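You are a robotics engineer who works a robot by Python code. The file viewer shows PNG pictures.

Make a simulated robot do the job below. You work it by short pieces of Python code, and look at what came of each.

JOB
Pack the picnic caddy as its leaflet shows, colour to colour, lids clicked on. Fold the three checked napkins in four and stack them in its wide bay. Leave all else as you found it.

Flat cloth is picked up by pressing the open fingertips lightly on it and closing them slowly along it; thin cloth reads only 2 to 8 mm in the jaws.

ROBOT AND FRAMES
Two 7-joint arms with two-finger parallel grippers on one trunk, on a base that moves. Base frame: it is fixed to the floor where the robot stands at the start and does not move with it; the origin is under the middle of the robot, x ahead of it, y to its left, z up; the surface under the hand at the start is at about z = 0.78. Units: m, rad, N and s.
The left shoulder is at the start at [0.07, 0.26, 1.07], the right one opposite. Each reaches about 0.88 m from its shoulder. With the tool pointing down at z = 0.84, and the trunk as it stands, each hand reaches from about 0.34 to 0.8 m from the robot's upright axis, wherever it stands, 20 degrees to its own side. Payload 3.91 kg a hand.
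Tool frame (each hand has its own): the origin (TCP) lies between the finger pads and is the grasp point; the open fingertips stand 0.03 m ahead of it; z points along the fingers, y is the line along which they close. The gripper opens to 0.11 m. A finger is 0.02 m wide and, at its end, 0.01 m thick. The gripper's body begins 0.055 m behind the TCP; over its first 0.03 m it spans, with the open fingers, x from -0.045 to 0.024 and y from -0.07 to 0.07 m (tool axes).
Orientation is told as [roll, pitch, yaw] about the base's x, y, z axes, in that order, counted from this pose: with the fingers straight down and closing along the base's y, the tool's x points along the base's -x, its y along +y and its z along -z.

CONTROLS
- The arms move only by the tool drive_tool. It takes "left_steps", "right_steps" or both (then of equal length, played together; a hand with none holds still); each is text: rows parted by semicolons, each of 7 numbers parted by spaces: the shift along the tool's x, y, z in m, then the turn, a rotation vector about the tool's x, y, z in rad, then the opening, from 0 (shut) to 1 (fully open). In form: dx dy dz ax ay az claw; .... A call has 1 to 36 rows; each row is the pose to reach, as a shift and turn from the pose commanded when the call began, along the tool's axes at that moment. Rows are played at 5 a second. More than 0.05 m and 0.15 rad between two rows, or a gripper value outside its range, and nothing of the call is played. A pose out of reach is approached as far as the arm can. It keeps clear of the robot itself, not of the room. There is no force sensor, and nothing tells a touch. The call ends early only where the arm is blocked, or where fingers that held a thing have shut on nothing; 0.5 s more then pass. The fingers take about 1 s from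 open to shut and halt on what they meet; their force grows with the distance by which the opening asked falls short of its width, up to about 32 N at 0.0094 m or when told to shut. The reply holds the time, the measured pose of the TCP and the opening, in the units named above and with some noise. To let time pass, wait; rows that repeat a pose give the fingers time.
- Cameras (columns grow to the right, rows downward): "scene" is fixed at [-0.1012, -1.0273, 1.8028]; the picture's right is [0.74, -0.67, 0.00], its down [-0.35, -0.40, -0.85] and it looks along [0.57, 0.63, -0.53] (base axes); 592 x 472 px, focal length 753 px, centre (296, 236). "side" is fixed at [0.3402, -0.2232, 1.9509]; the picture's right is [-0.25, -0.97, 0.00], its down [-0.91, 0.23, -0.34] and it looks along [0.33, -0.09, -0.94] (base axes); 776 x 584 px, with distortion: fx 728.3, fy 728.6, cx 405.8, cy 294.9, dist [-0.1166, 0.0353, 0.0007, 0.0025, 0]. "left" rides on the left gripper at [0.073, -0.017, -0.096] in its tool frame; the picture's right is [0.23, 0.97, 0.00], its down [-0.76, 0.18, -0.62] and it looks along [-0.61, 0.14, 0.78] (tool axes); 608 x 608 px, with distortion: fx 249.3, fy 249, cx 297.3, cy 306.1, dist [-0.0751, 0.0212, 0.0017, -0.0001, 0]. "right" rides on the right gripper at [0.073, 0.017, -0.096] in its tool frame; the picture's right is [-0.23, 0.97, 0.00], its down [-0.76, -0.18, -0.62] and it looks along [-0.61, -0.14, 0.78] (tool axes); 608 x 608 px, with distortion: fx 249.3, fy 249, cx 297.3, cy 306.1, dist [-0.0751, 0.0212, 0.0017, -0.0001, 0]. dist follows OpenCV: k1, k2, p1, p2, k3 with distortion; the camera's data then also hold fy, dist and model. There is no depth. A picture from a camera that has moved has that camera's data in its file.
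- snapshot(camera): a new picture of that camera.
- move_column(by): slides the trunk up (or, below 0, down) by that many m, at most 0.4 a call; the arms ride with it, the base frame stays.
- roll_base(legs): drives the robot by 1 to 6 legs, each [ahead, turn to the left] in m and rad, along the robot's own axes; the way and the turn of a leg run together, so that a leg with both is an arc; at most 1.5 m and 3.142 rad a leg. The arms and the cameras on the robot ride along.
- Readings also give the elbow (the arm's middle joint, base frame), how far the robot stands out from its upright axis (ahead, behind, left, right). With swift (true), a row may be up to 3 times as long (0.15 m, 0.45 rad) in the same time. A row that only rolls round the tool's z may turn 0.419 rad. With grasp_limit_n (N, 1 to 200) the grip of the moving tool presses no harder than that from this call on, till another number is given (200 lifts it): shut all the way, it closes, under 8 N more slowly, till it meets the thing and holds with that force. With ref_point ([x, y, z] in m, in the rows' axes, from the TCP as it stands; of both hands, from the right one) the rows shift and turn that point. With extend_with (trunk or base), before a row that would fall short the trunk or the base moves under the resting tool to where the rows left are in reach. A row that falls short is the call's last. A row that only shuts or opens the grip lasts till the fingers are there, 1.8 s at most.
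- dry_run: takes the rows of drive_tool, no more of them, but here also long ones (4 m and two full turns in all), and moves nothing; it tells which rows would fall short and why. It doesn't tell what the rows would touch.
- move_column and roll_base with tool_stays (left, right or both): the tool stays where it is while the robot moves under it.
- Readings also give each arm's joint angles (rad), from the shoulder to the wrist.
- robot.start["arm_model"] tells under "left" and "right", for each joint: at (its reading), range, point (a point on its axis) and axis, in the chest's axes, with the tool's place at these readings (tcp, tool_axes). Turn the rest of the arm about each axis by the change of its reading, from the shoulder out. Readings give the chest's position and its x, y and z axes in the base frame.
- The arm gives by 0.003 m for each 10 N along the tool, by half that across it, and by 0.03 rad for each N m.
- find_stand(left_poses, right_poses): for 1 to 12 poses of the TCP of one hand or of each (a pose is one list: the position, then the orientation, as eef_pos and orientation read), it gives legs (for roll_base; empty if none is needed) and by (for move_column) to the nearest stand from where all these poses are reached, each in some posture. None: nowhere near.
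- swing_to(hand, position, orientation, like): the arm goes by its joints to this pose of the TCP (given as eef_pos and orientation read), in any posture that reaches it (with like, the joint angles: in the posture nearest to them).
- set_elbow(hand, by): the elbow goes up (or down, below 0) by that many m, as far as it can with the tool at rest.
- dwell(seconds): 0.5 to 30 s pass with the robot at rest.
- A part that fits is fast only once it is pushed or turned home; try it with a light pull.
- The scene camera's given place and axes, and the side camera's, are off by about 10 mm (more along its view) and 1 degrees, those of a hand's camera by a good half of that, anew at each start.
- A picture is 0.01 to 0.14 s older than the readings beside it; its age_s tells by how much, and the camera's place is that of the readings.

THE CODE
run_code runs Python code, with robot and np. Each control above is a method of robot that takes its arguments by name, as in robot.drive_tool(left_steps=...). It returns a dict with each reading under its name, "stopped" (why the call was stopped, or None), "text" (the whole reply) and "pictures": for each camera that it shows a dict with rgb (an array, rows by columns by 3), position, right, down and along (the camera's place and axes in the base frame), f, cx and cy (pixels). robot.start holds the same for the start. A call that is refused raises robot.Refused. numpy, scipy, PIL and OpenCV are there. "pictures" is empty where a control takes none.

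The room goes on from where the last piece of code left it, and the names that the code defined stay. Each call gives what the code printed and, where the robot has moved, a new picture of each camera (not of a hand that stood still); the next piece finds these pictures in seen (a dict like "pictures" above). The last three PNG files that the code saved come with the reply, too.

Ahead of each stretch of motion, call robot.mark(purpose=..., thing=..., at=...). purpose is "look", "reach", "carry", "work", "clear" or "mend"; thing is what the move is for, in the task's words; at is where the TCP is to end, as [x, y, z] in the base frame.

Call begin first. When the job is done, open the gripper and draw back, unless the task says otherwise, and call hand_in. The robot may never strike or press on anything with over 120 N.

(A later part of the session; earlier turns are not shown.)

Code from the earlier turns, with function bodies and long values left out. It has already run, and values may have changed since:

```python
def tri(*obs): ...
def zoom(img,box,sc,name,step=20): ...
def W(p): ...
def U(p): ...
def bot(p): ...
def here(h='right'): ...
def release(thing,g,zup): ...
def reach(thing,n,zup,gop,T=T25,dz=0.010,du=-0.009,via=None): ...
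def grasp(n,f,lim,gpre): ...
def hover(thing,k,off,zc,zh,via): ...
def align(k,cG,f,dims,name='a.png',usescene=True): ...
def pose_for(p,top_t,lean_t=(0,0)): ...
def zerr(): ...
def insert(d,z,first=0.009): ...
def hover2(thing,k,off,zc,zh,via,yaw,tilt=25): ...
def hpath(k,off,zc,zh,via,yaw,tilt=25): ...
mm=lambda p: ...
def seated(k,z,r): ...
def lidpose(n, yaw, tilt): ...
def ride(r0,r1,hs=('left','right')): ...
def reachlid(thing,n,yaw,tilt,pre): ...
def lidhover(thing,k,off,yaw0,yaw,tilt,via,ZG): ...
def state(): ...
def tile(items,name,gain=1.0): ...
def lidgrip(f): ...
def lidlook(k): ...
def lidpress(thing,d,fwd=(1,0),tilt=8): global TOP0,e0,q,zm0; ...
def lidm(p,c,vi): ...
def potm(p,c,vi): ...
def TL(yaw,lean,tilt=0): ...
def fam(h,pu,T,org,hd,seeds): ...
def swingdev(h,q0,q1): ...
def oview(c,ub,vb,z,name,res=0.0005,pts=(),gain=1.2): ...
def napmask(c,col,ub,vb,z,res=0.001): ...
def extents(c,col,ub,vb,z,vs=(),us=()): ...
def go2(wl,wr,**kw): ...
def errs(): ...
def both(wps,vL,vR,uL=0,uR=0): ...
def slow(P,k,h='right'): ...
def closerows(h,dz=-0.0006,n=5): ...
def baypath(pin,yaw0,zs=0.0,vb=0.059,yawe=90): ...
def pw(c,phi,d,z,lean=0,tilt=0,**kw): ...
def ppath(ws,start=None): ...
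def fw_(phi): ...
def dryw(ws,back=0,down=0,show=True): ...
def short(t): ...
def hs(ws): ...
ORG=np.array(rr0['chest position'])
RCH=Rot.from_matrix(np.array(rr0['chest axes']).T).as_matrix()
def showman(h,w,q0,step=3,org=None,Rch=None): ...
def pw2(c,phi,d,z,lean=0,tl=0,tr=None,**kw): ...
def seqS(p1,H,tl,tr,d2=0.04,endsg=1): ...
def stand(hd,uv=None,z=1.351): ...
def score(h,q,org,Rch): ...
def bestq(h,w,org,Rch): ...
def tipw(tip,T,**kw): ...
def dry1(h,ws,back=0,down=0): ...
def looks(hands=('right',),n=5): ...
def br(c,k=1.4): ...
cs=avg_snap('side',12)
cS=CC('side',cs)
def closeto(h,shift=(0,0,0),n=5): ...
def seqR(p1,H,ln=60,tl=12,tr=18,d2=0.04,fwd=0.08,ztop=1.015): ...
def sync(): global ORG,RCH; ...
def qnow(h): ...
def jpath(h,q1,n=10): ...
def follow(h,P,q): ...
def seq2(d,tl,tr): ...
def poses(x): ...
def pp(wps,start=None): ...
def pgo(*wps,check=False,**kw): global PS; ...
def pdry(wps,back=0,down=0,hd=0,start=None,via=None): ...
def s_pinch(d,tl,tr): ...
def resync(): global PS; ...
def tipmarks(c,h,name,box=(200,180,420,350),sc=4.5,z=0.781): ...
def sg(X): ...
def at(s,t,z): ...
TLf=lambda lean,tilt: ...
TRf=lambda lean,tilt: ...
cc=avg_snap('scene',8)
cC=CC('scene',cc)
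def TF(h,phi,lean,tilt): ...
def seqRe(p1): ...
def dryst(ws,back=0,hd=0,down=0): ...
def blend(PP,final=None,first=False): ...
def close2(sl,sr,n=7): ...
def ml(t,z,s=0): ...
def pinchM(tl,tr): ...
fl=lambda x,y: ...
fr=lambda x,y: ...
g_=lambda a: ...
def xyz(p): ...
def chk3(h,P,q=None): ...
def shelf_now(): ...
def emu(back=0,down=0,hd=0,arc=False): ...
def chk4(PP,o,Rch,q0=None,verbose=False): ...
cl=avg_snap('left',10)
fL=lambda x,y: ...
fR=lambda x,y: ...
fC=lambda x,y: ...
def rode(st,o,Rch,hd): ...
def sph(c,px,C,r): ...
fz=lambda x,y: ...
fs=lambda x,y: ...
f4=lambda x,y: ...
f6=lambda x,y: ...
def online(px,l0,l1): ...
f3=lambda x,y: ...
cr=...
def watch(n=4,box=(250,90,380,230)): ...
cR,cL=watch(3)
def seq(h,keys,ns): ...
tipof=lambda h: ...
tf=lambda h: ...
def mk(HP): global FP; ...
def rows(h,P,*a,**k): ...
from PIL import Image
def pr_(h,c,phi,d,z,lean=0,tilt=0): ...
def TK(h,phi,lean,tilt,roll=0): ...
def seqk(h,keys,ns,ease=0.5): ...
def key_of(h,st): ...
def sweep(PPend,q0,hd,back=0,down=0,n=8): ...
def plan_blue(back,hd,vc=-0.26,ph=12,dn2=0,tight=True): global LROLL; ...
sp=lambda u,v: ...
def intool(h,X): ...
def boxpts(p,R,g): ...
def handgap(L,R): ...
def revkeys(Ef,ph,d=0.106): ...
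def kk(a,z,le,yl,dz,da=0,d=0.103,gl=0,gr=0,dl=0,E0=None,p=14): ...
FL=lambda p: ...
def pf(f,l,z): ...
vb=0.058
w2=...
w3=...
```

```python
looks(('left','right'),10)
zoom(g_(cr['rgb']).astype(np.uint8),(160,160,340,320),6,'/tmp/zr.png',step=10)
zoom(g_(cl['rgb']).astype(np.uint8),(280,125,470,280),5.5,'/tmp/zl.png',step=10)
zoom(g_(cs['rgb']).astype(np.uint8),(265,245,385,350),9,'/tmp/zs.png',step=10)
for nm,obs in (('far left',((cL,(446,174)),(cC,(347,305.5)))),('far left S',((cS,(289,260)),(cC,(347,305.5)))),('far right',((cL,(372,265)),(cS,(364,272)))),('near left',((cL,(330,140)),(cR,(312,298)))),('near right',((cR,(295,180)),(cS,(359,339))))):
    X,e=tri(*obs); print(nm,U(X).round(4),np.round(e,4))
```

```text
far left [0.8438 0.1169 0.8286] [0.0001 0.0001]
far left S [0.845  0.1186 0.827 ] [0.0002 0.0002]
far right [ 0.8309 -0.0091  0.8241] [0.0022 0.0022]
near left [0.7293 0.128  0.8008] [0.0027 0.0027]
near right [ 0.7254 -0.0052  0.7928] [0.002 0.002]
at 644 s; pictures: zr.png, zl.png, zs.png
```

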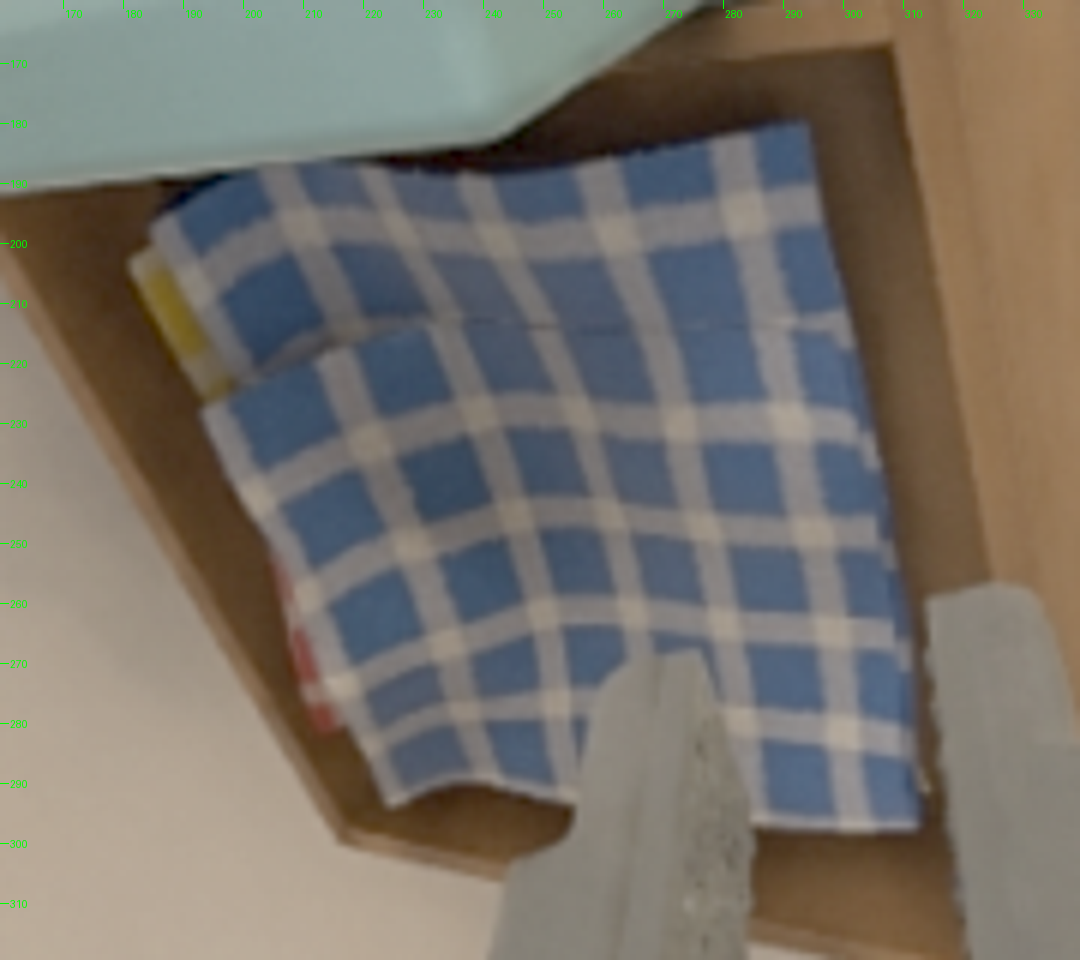

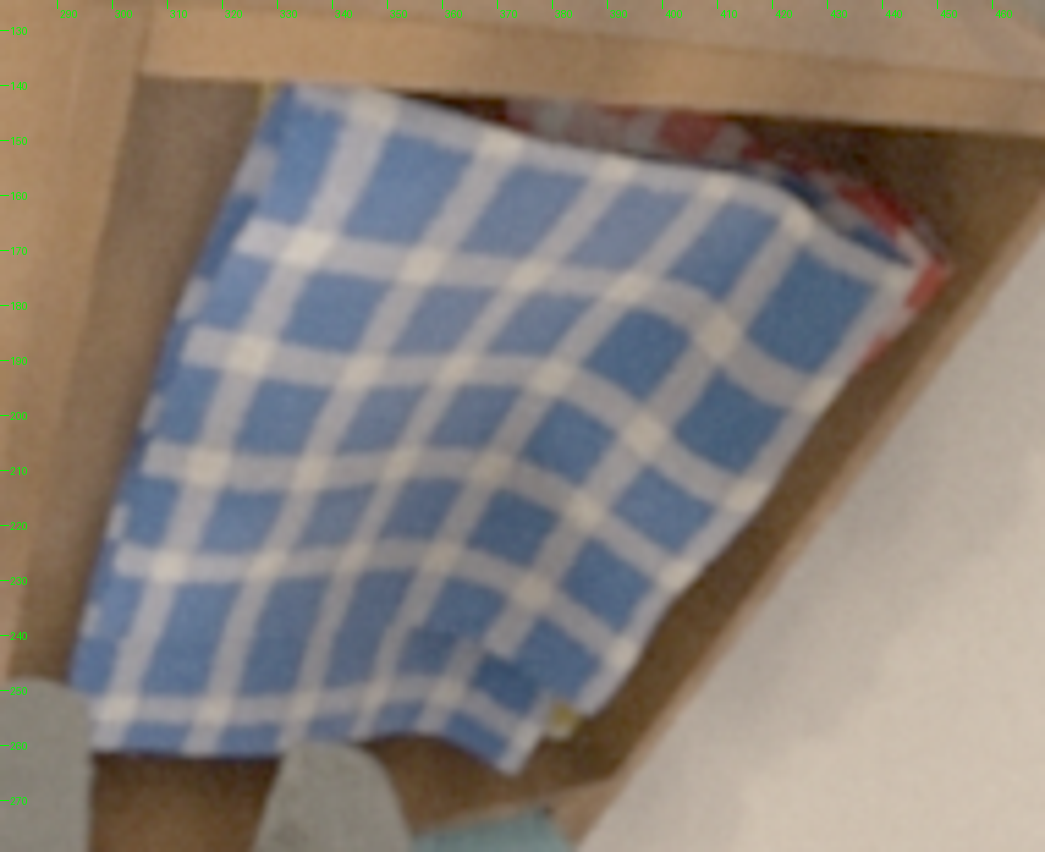

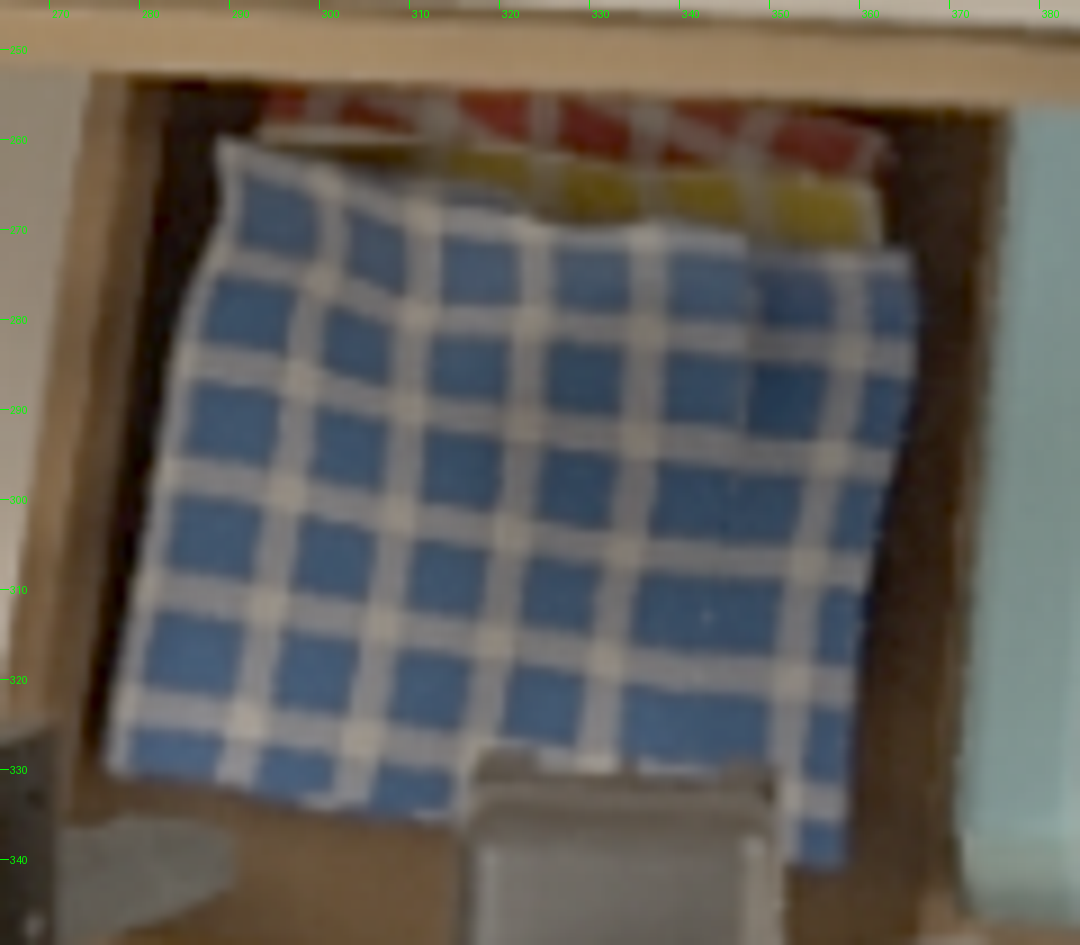

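```python
robot.mark(purpose='work',thing='napkin stack: press folds flat',at=list(W([0.817,vb,0.832])))
w4=[dict(c=(0.785,vb),z=0.868,lean=38,g=0,d=0.04,s=0.03,r=0.4),dict(c=(0.829,vb),z=0.846,lean=35,s=0.015,r=0.3),dict(c=(0.832,vb),z=0.806,lean=28,tr=3,tl=14,s=0.007),dict(z=0.805,n=3)]
w5=[dict(c=(0.830,vb),z=0.846,lean=35,s=0.01,r=0.3),dict(c=(0.785,vb),z=0.868,lean=38,s=0.025,r=0.4),dict(c=(0.675,vb),z=0.89,lean=29,g=0.02,tl=16,tr=5,s=0.03)]
PP2,_=pp(w4+w5); chk4(PP2,ORG,RCH); print(pdry(w4+w5))
P=np.vstack([U(boxpts(*x)) for x in PP2['right']]); m=(P[:,0]>0.70)&(P[:,2]<0.88); print('right hand min v below pack top',P[m,1].min())
```

```text
left bad [] margin 0.47 shelf 0.044 at 20/28
right bad [] margin 0.28 shelf 0.018 at 20/28
(28/28) OK
right hand min v below pack top -0.012947572581603681
at 644 s; pictures: scene, side
```

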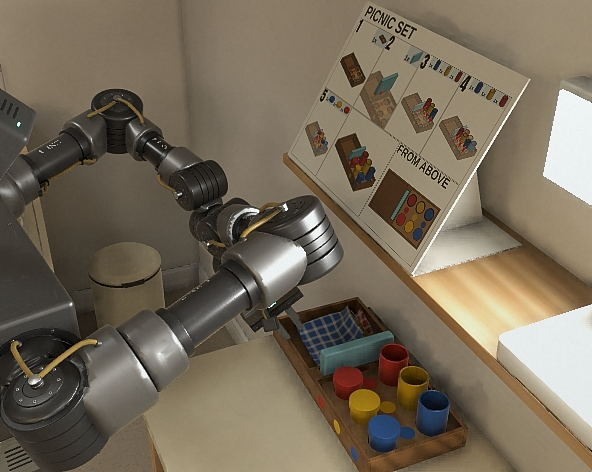

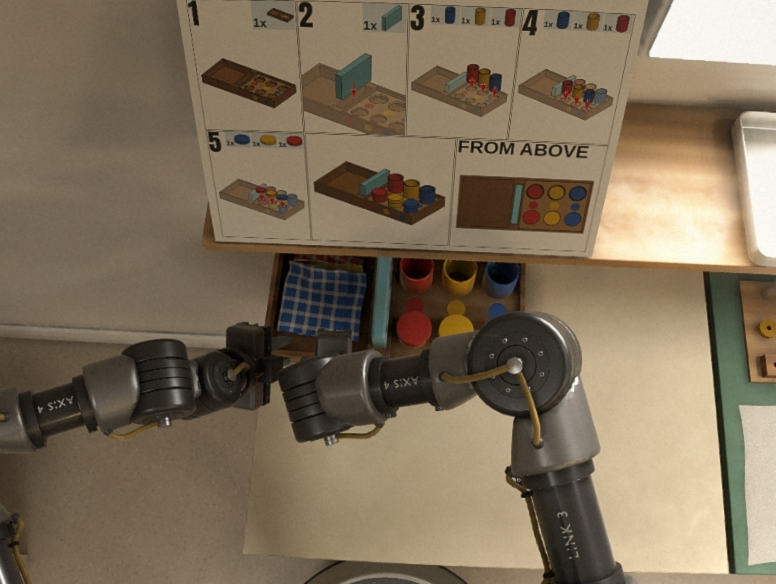

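```python
r=pgo(*w4)
looks(('left','right'),3)
zoom(g_(cl['rgb']).astype(np.uint8),(100,170,440,380),3,'/tmp/zl.png')
zoom(g_(cc['rgb']).astype(np.uint8),(250,260,420,410),5,'/tmp/zc.png')
```

```text
dry(17): every row is in reach
t 647.4 stopped None chest [ 0.1146 -0.0755  1.1618] base [0.0851, -0.1077, -0.149]
  left uvz [0.818  0.1047 0.8306] yaw/tilt/roll [-96.97  12.2   28.88] gap 0.0 q [1.529, 0.148, -1.95, 1.03, -0.691, 0.005, 0.723] elb [0.506  0.2845 1.135 ] ('err', array([-0.0003, -0.0005, -0.0001]))
  right uvz [0.8177 0.0162 0.8325] yaw/tilt/roll [ 91.64   2.58 -28.19] gap 0.0 q [1.606, -0.124, -2.142, 0.941, -0.934, -0.108, 1.318] elb [ 0.5831 -0.1842  1.158 ] ('err', array([-0.0003, -0.0002,  0.001 ]))
["left joints allow a turn about the tool's z of: [2.967, -2.443]", "right joints allow a turn about the tool's z of: [4.538, -4.538]"]
at 647 s; pictures: scene, right, left, side, zl.png, zc.png
```

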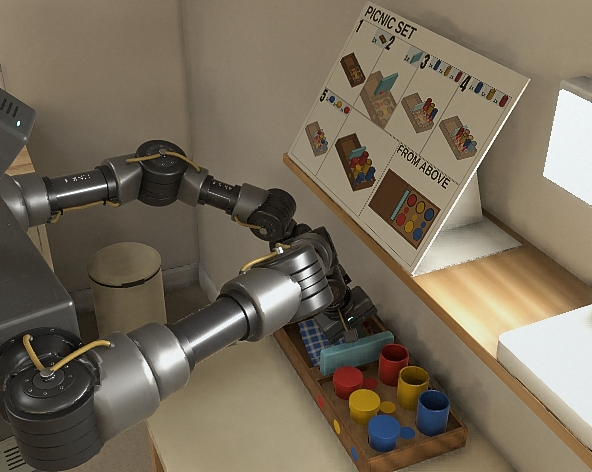

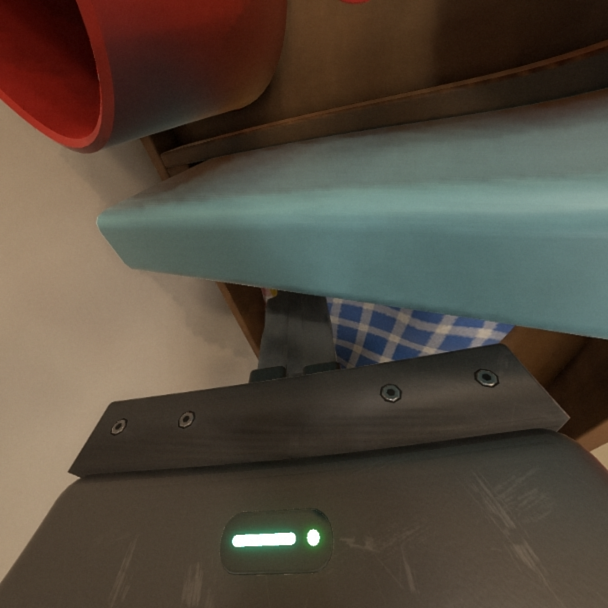

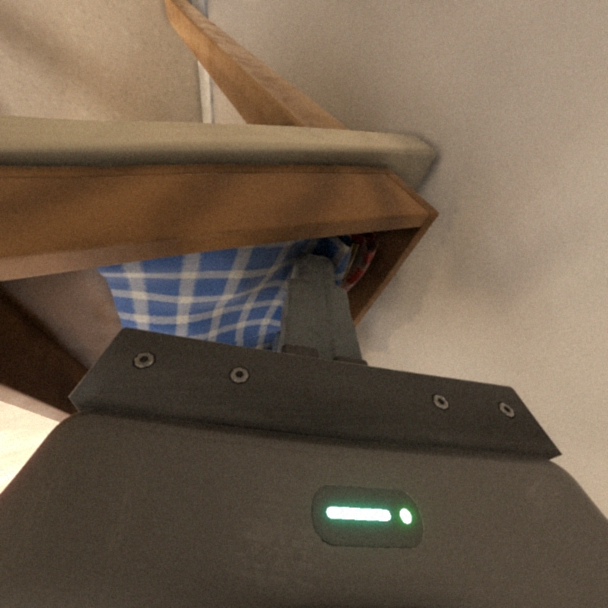

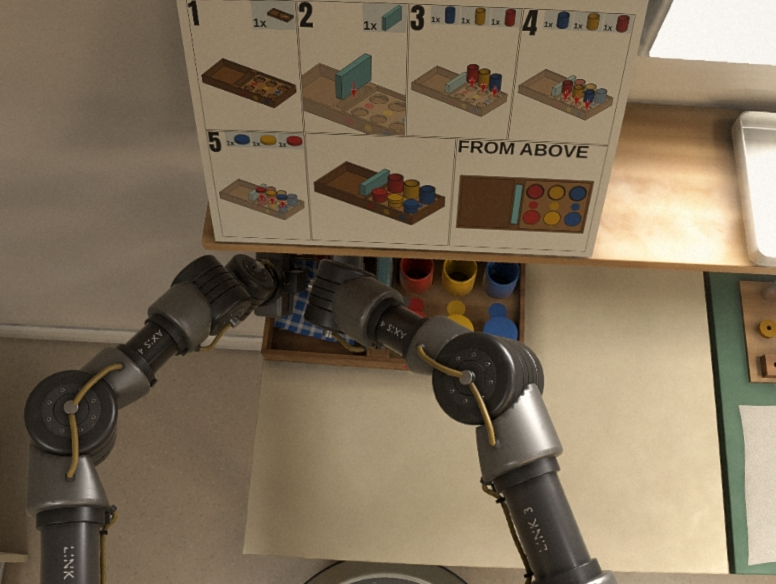

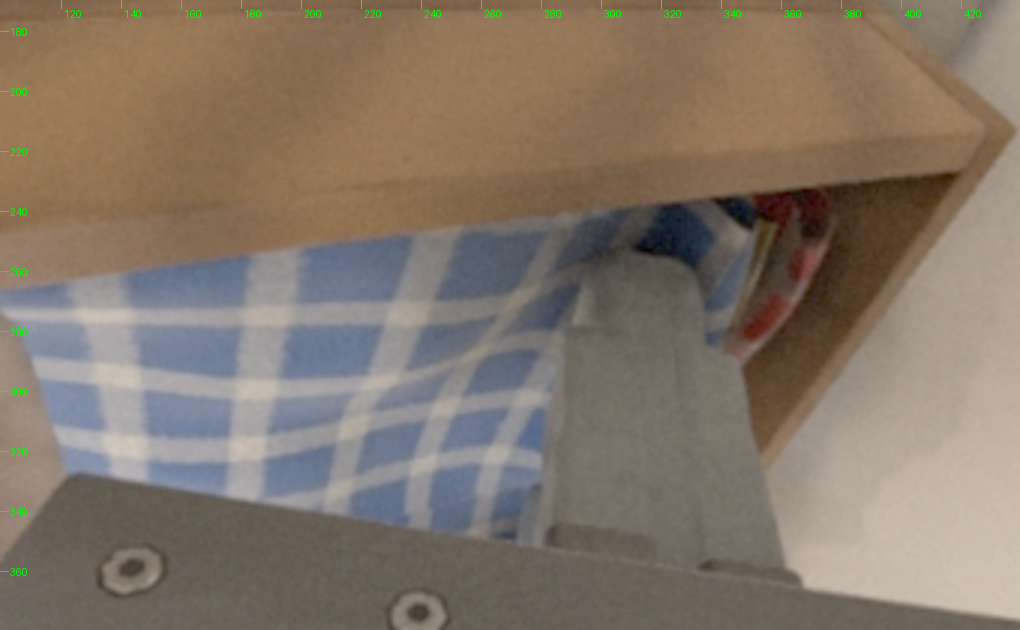

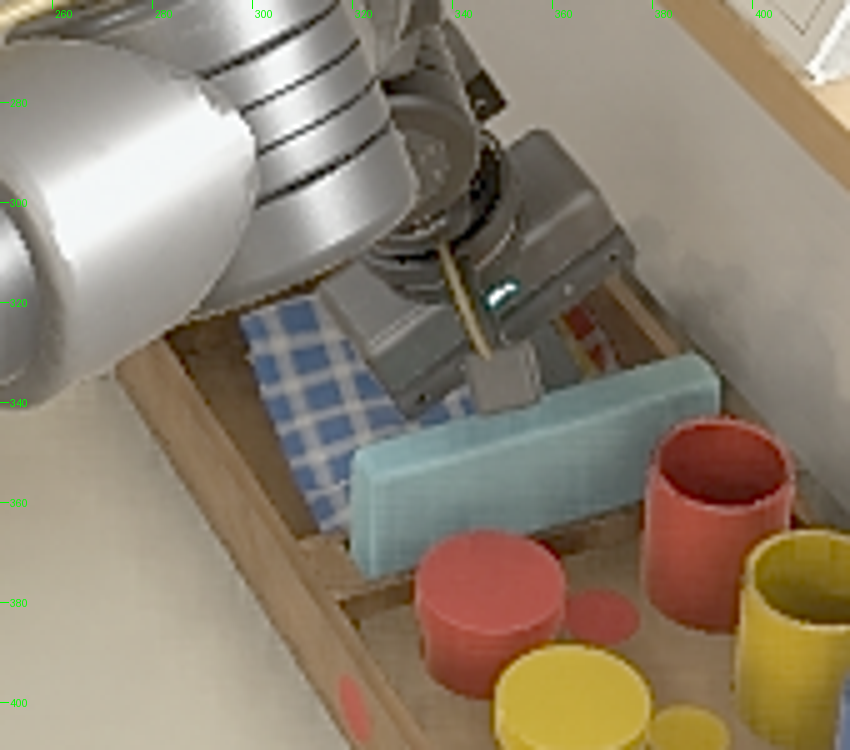

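```python
robot.mark(purpose='clear',thing='napkin stack',at=list(W([0.555,vb,0.965])))
w5=[dict(c=(0.830,vb),z=0.846,lean=35,s=0.01,r=0.3),dict(c=(0.785,vb),z=0.868,lean=38,s=0.025,r=0.4),dict(c=(0.675,vb),z=0.895,lean=29,g=0.03,tl=16,tr=4,s=0.03,r=0.4),dict(c=(0.575,vb),z=0.935,d=0.06,lean=24,g=0.09,tl=10,tr=2,s=0.03)]
r=pgo(*w5,check=True); print(shelf_now())
looks(('left','right'),10)
zoom(g_(cl['rgb']).astype(np.uint8),(330,60,560,290),4,'/tmp/zl.png',step=20)
zoom(g_(cs['rgb']).astype(np.uint8),(255,240,535,385),4,'/tmp/zs.png',step=20)
zoom(g_(cc['rgb']).astype(np.uint8),(265,285,480,472),4.5,'/tmp/zc.png')
```

```text
rows 15 bad [] margin 0.25 shelf 0.042 elbow z 1.13
rows 15 bad [] margin 0.26 shelf 0.018 elbow z 1.15
dry(15): every row is in reach
t 650.9 stopped None chest [ 0.1148 -0.0756  1.1619] base [0.0851, -0.1077, -0.149]
  left uvz [0.5632 0.1237 0.9623] yaw/tilt/roll [-94.17   9.28  24.41] gap 0.0899 q [1.923, 0.471, -1.88, 2.269, -1.089, -0.272, 1.552] elb [0.4416 0.3926 1.274 ] ('err', array([0.0002, 0.0005, 0.0003]))
  right uvz [ 0.5629 -0.0032  0.9628] yaw/tilt/roll [ 90.5    1.72 -23.89] gap 0.0904 q [2.063, -0.119, -1.943, 2.047, -1.23, -0.082, 2.297] elb [ 0.5439 -0.1899  1.328 ] ('err', array([ 0.    , -0.0002,  0.0004]))
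["left joints allow a turn about the tool's z of: [4.538, -1.396]", "right joints allow a turn about the tool's z of: [0.698, -5.236]"]
{'left': 0.173, 'right': 0.098}
at 651 s; pictures: scene, right, left, side, zl.png, zs.png, zc.png
```

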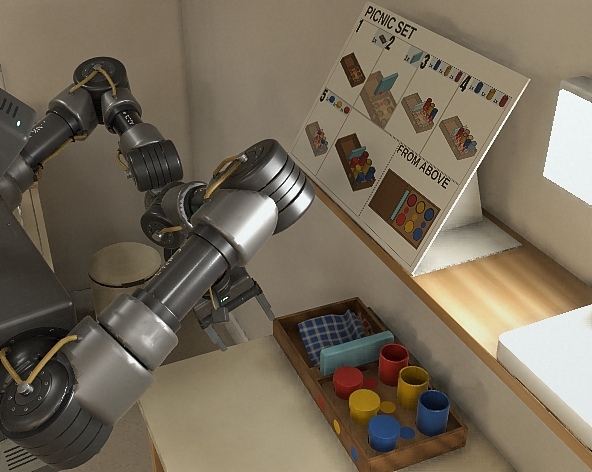

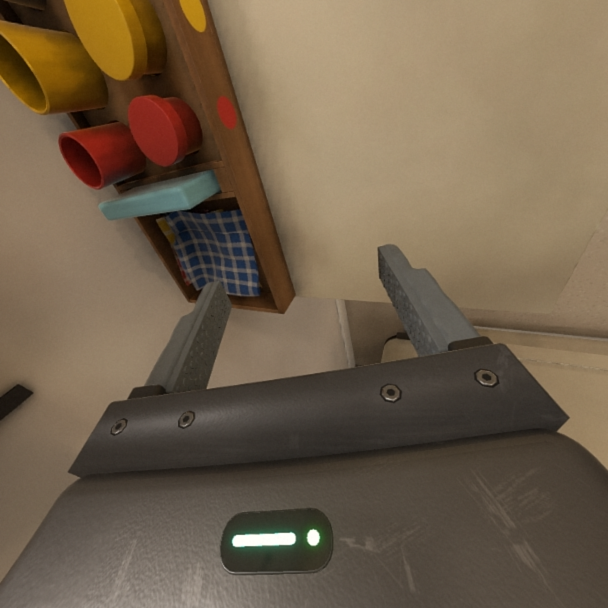

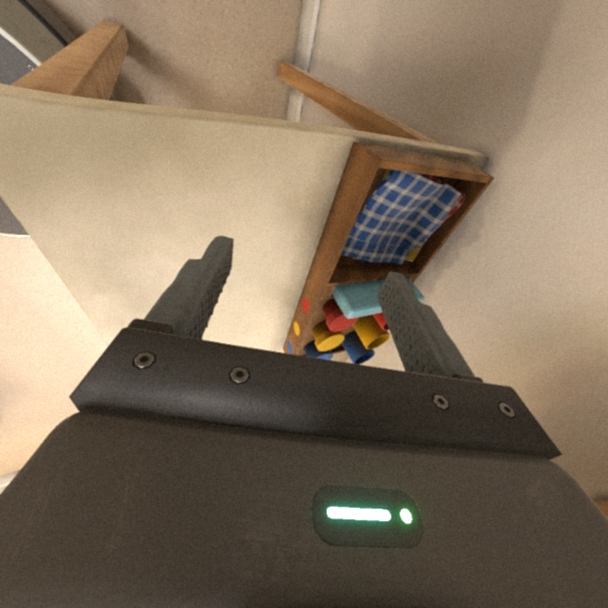

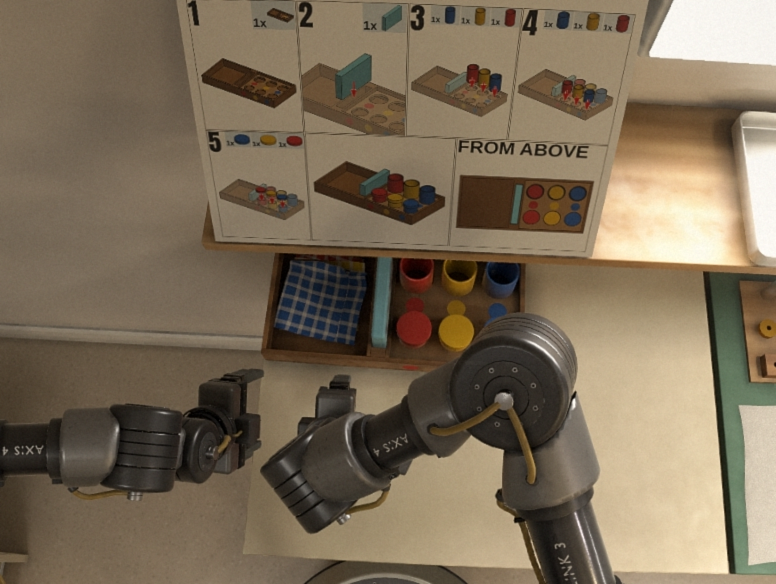

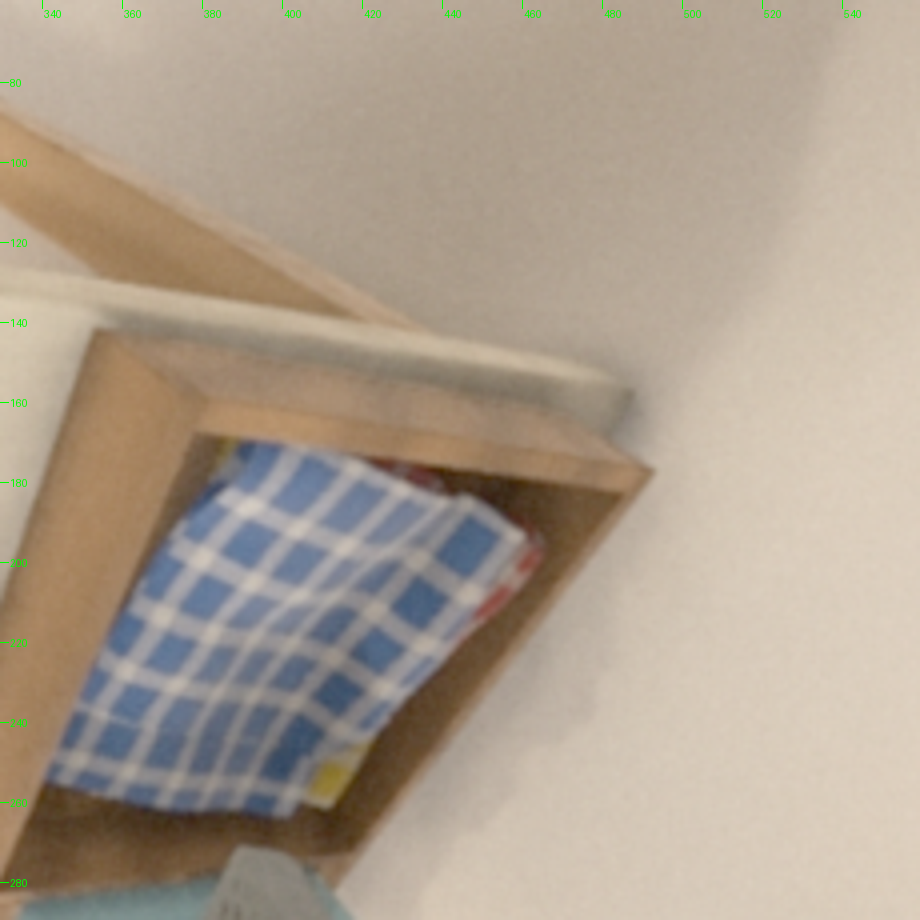

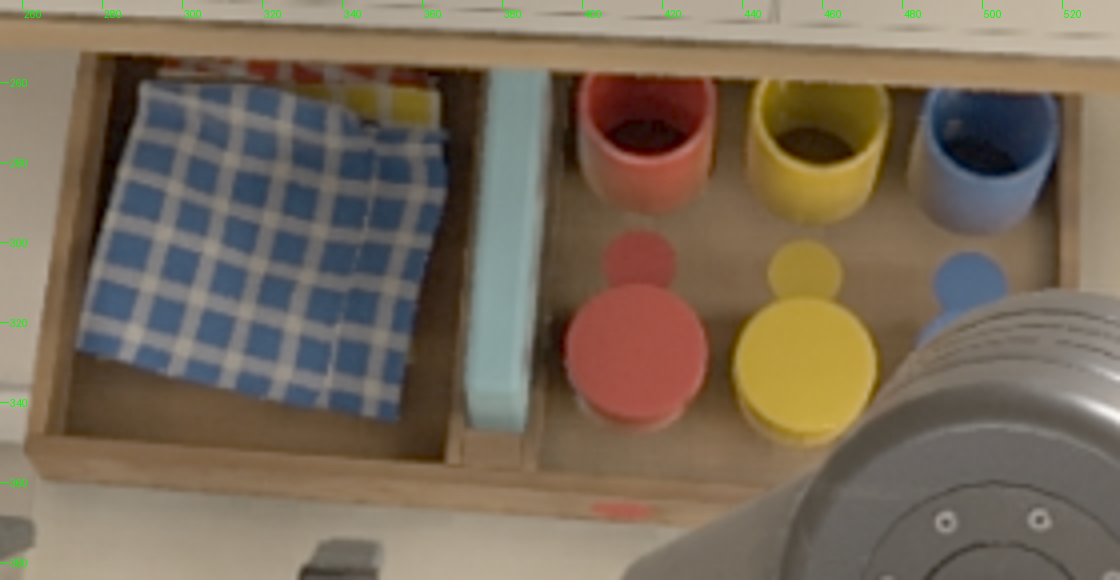

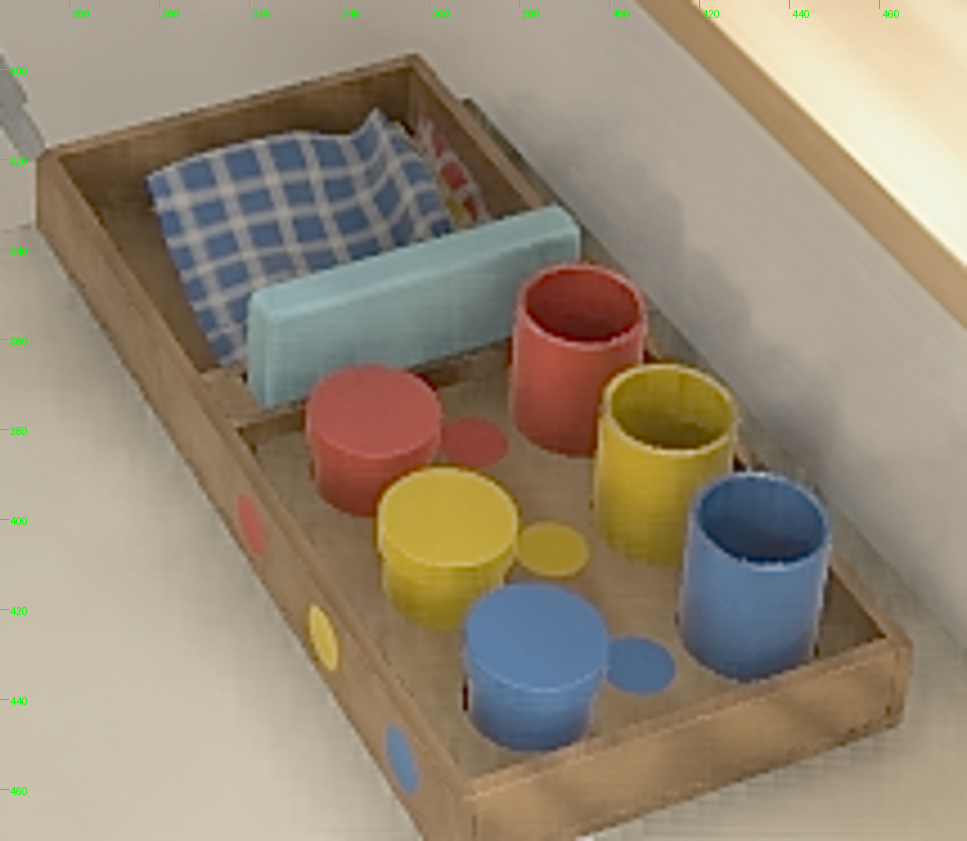

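```python
for nm,obs in (('far left',((cL,(461,194)),(cC,(348.5,308.5)),(cS,(290,260)))),('near left',((cC,(297.5,323.5)),(cS,(274,326)))),('far right',((cL,(401,263)),(cS,(366,272)))),('near right',((cR,(239,209)),(cS,(354,344))))):
    X,e=tri(*obs); print(nm,U(X).round(4),np.round(e,4))
s0=robot.start['pictures']
Image.fromarray(np.hstack([s0['side']['rgb'],cs['rgb']]).astype(np.uint8)).save('/tmp/cmp1.png')
Image.fromarray(np.hstack([s0['scene']['rgb'],cc['rgb']]).astype(np.uint8)).save('/tmp/cmp2.png')
```

```text
far left [0.8484 0.118  0.8186] [0.0005 0.0002 0.0007]
near left [0.7371 0.1347 0.8008] [0.0001 0.0001]
far right [ 0.8379 -0.0111  0.8082] [0.0018 0.0018]
near right [0.7159 0.0007 0.7979] [0.0006 0.0006]
at 651 s; pictures: cmp1.png, cmp2.png
```

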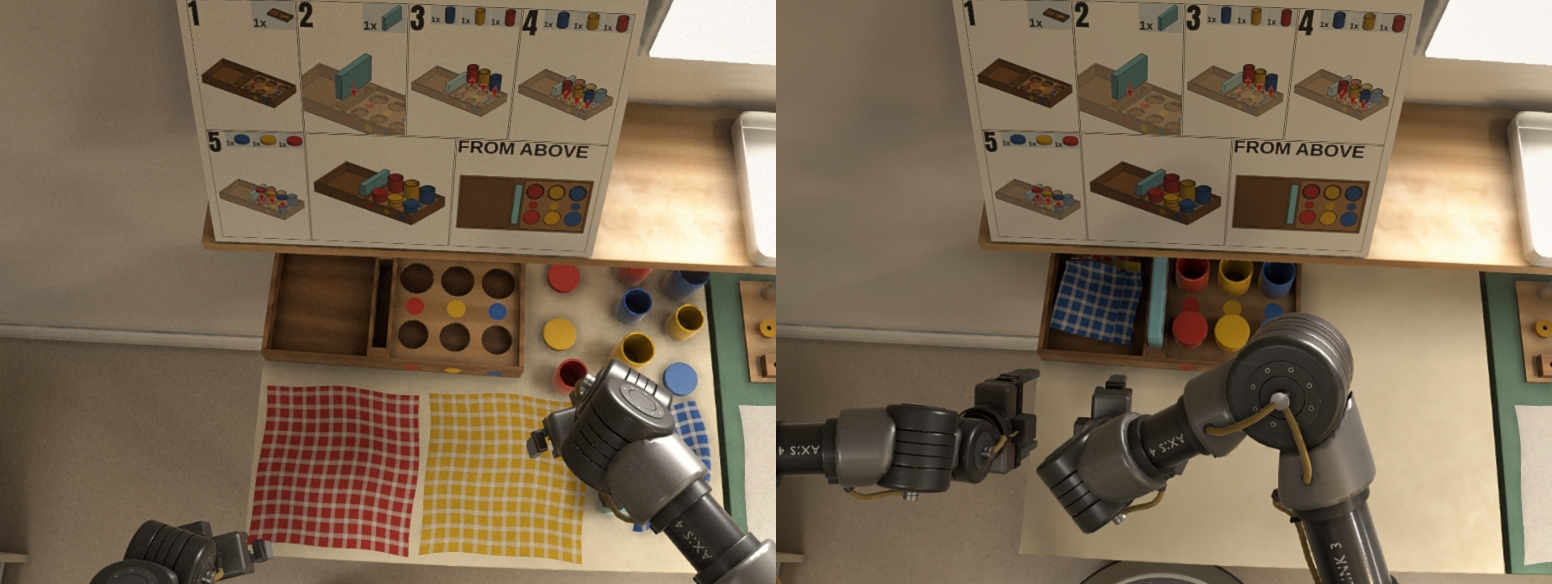

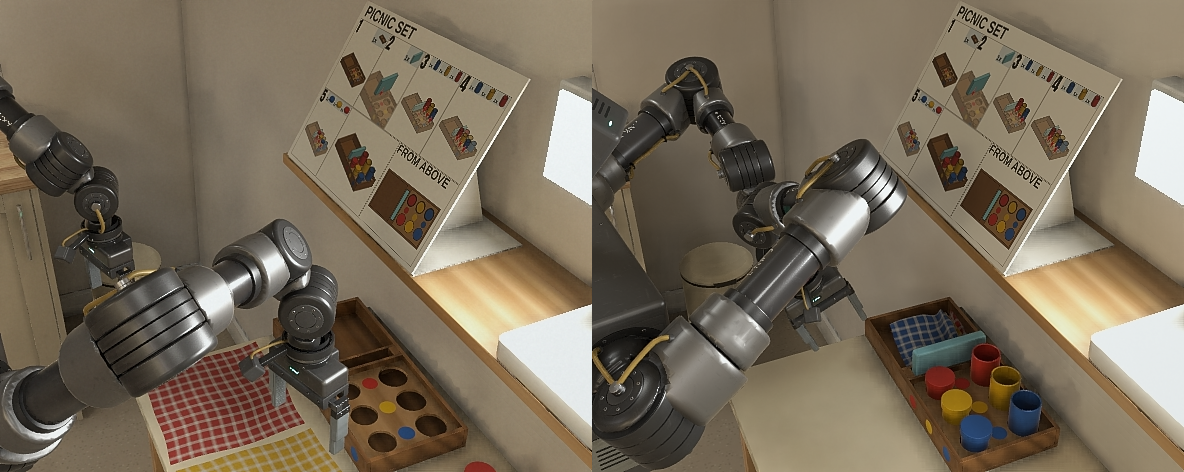

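Request:
hand_in()

```text
Handed in.
```

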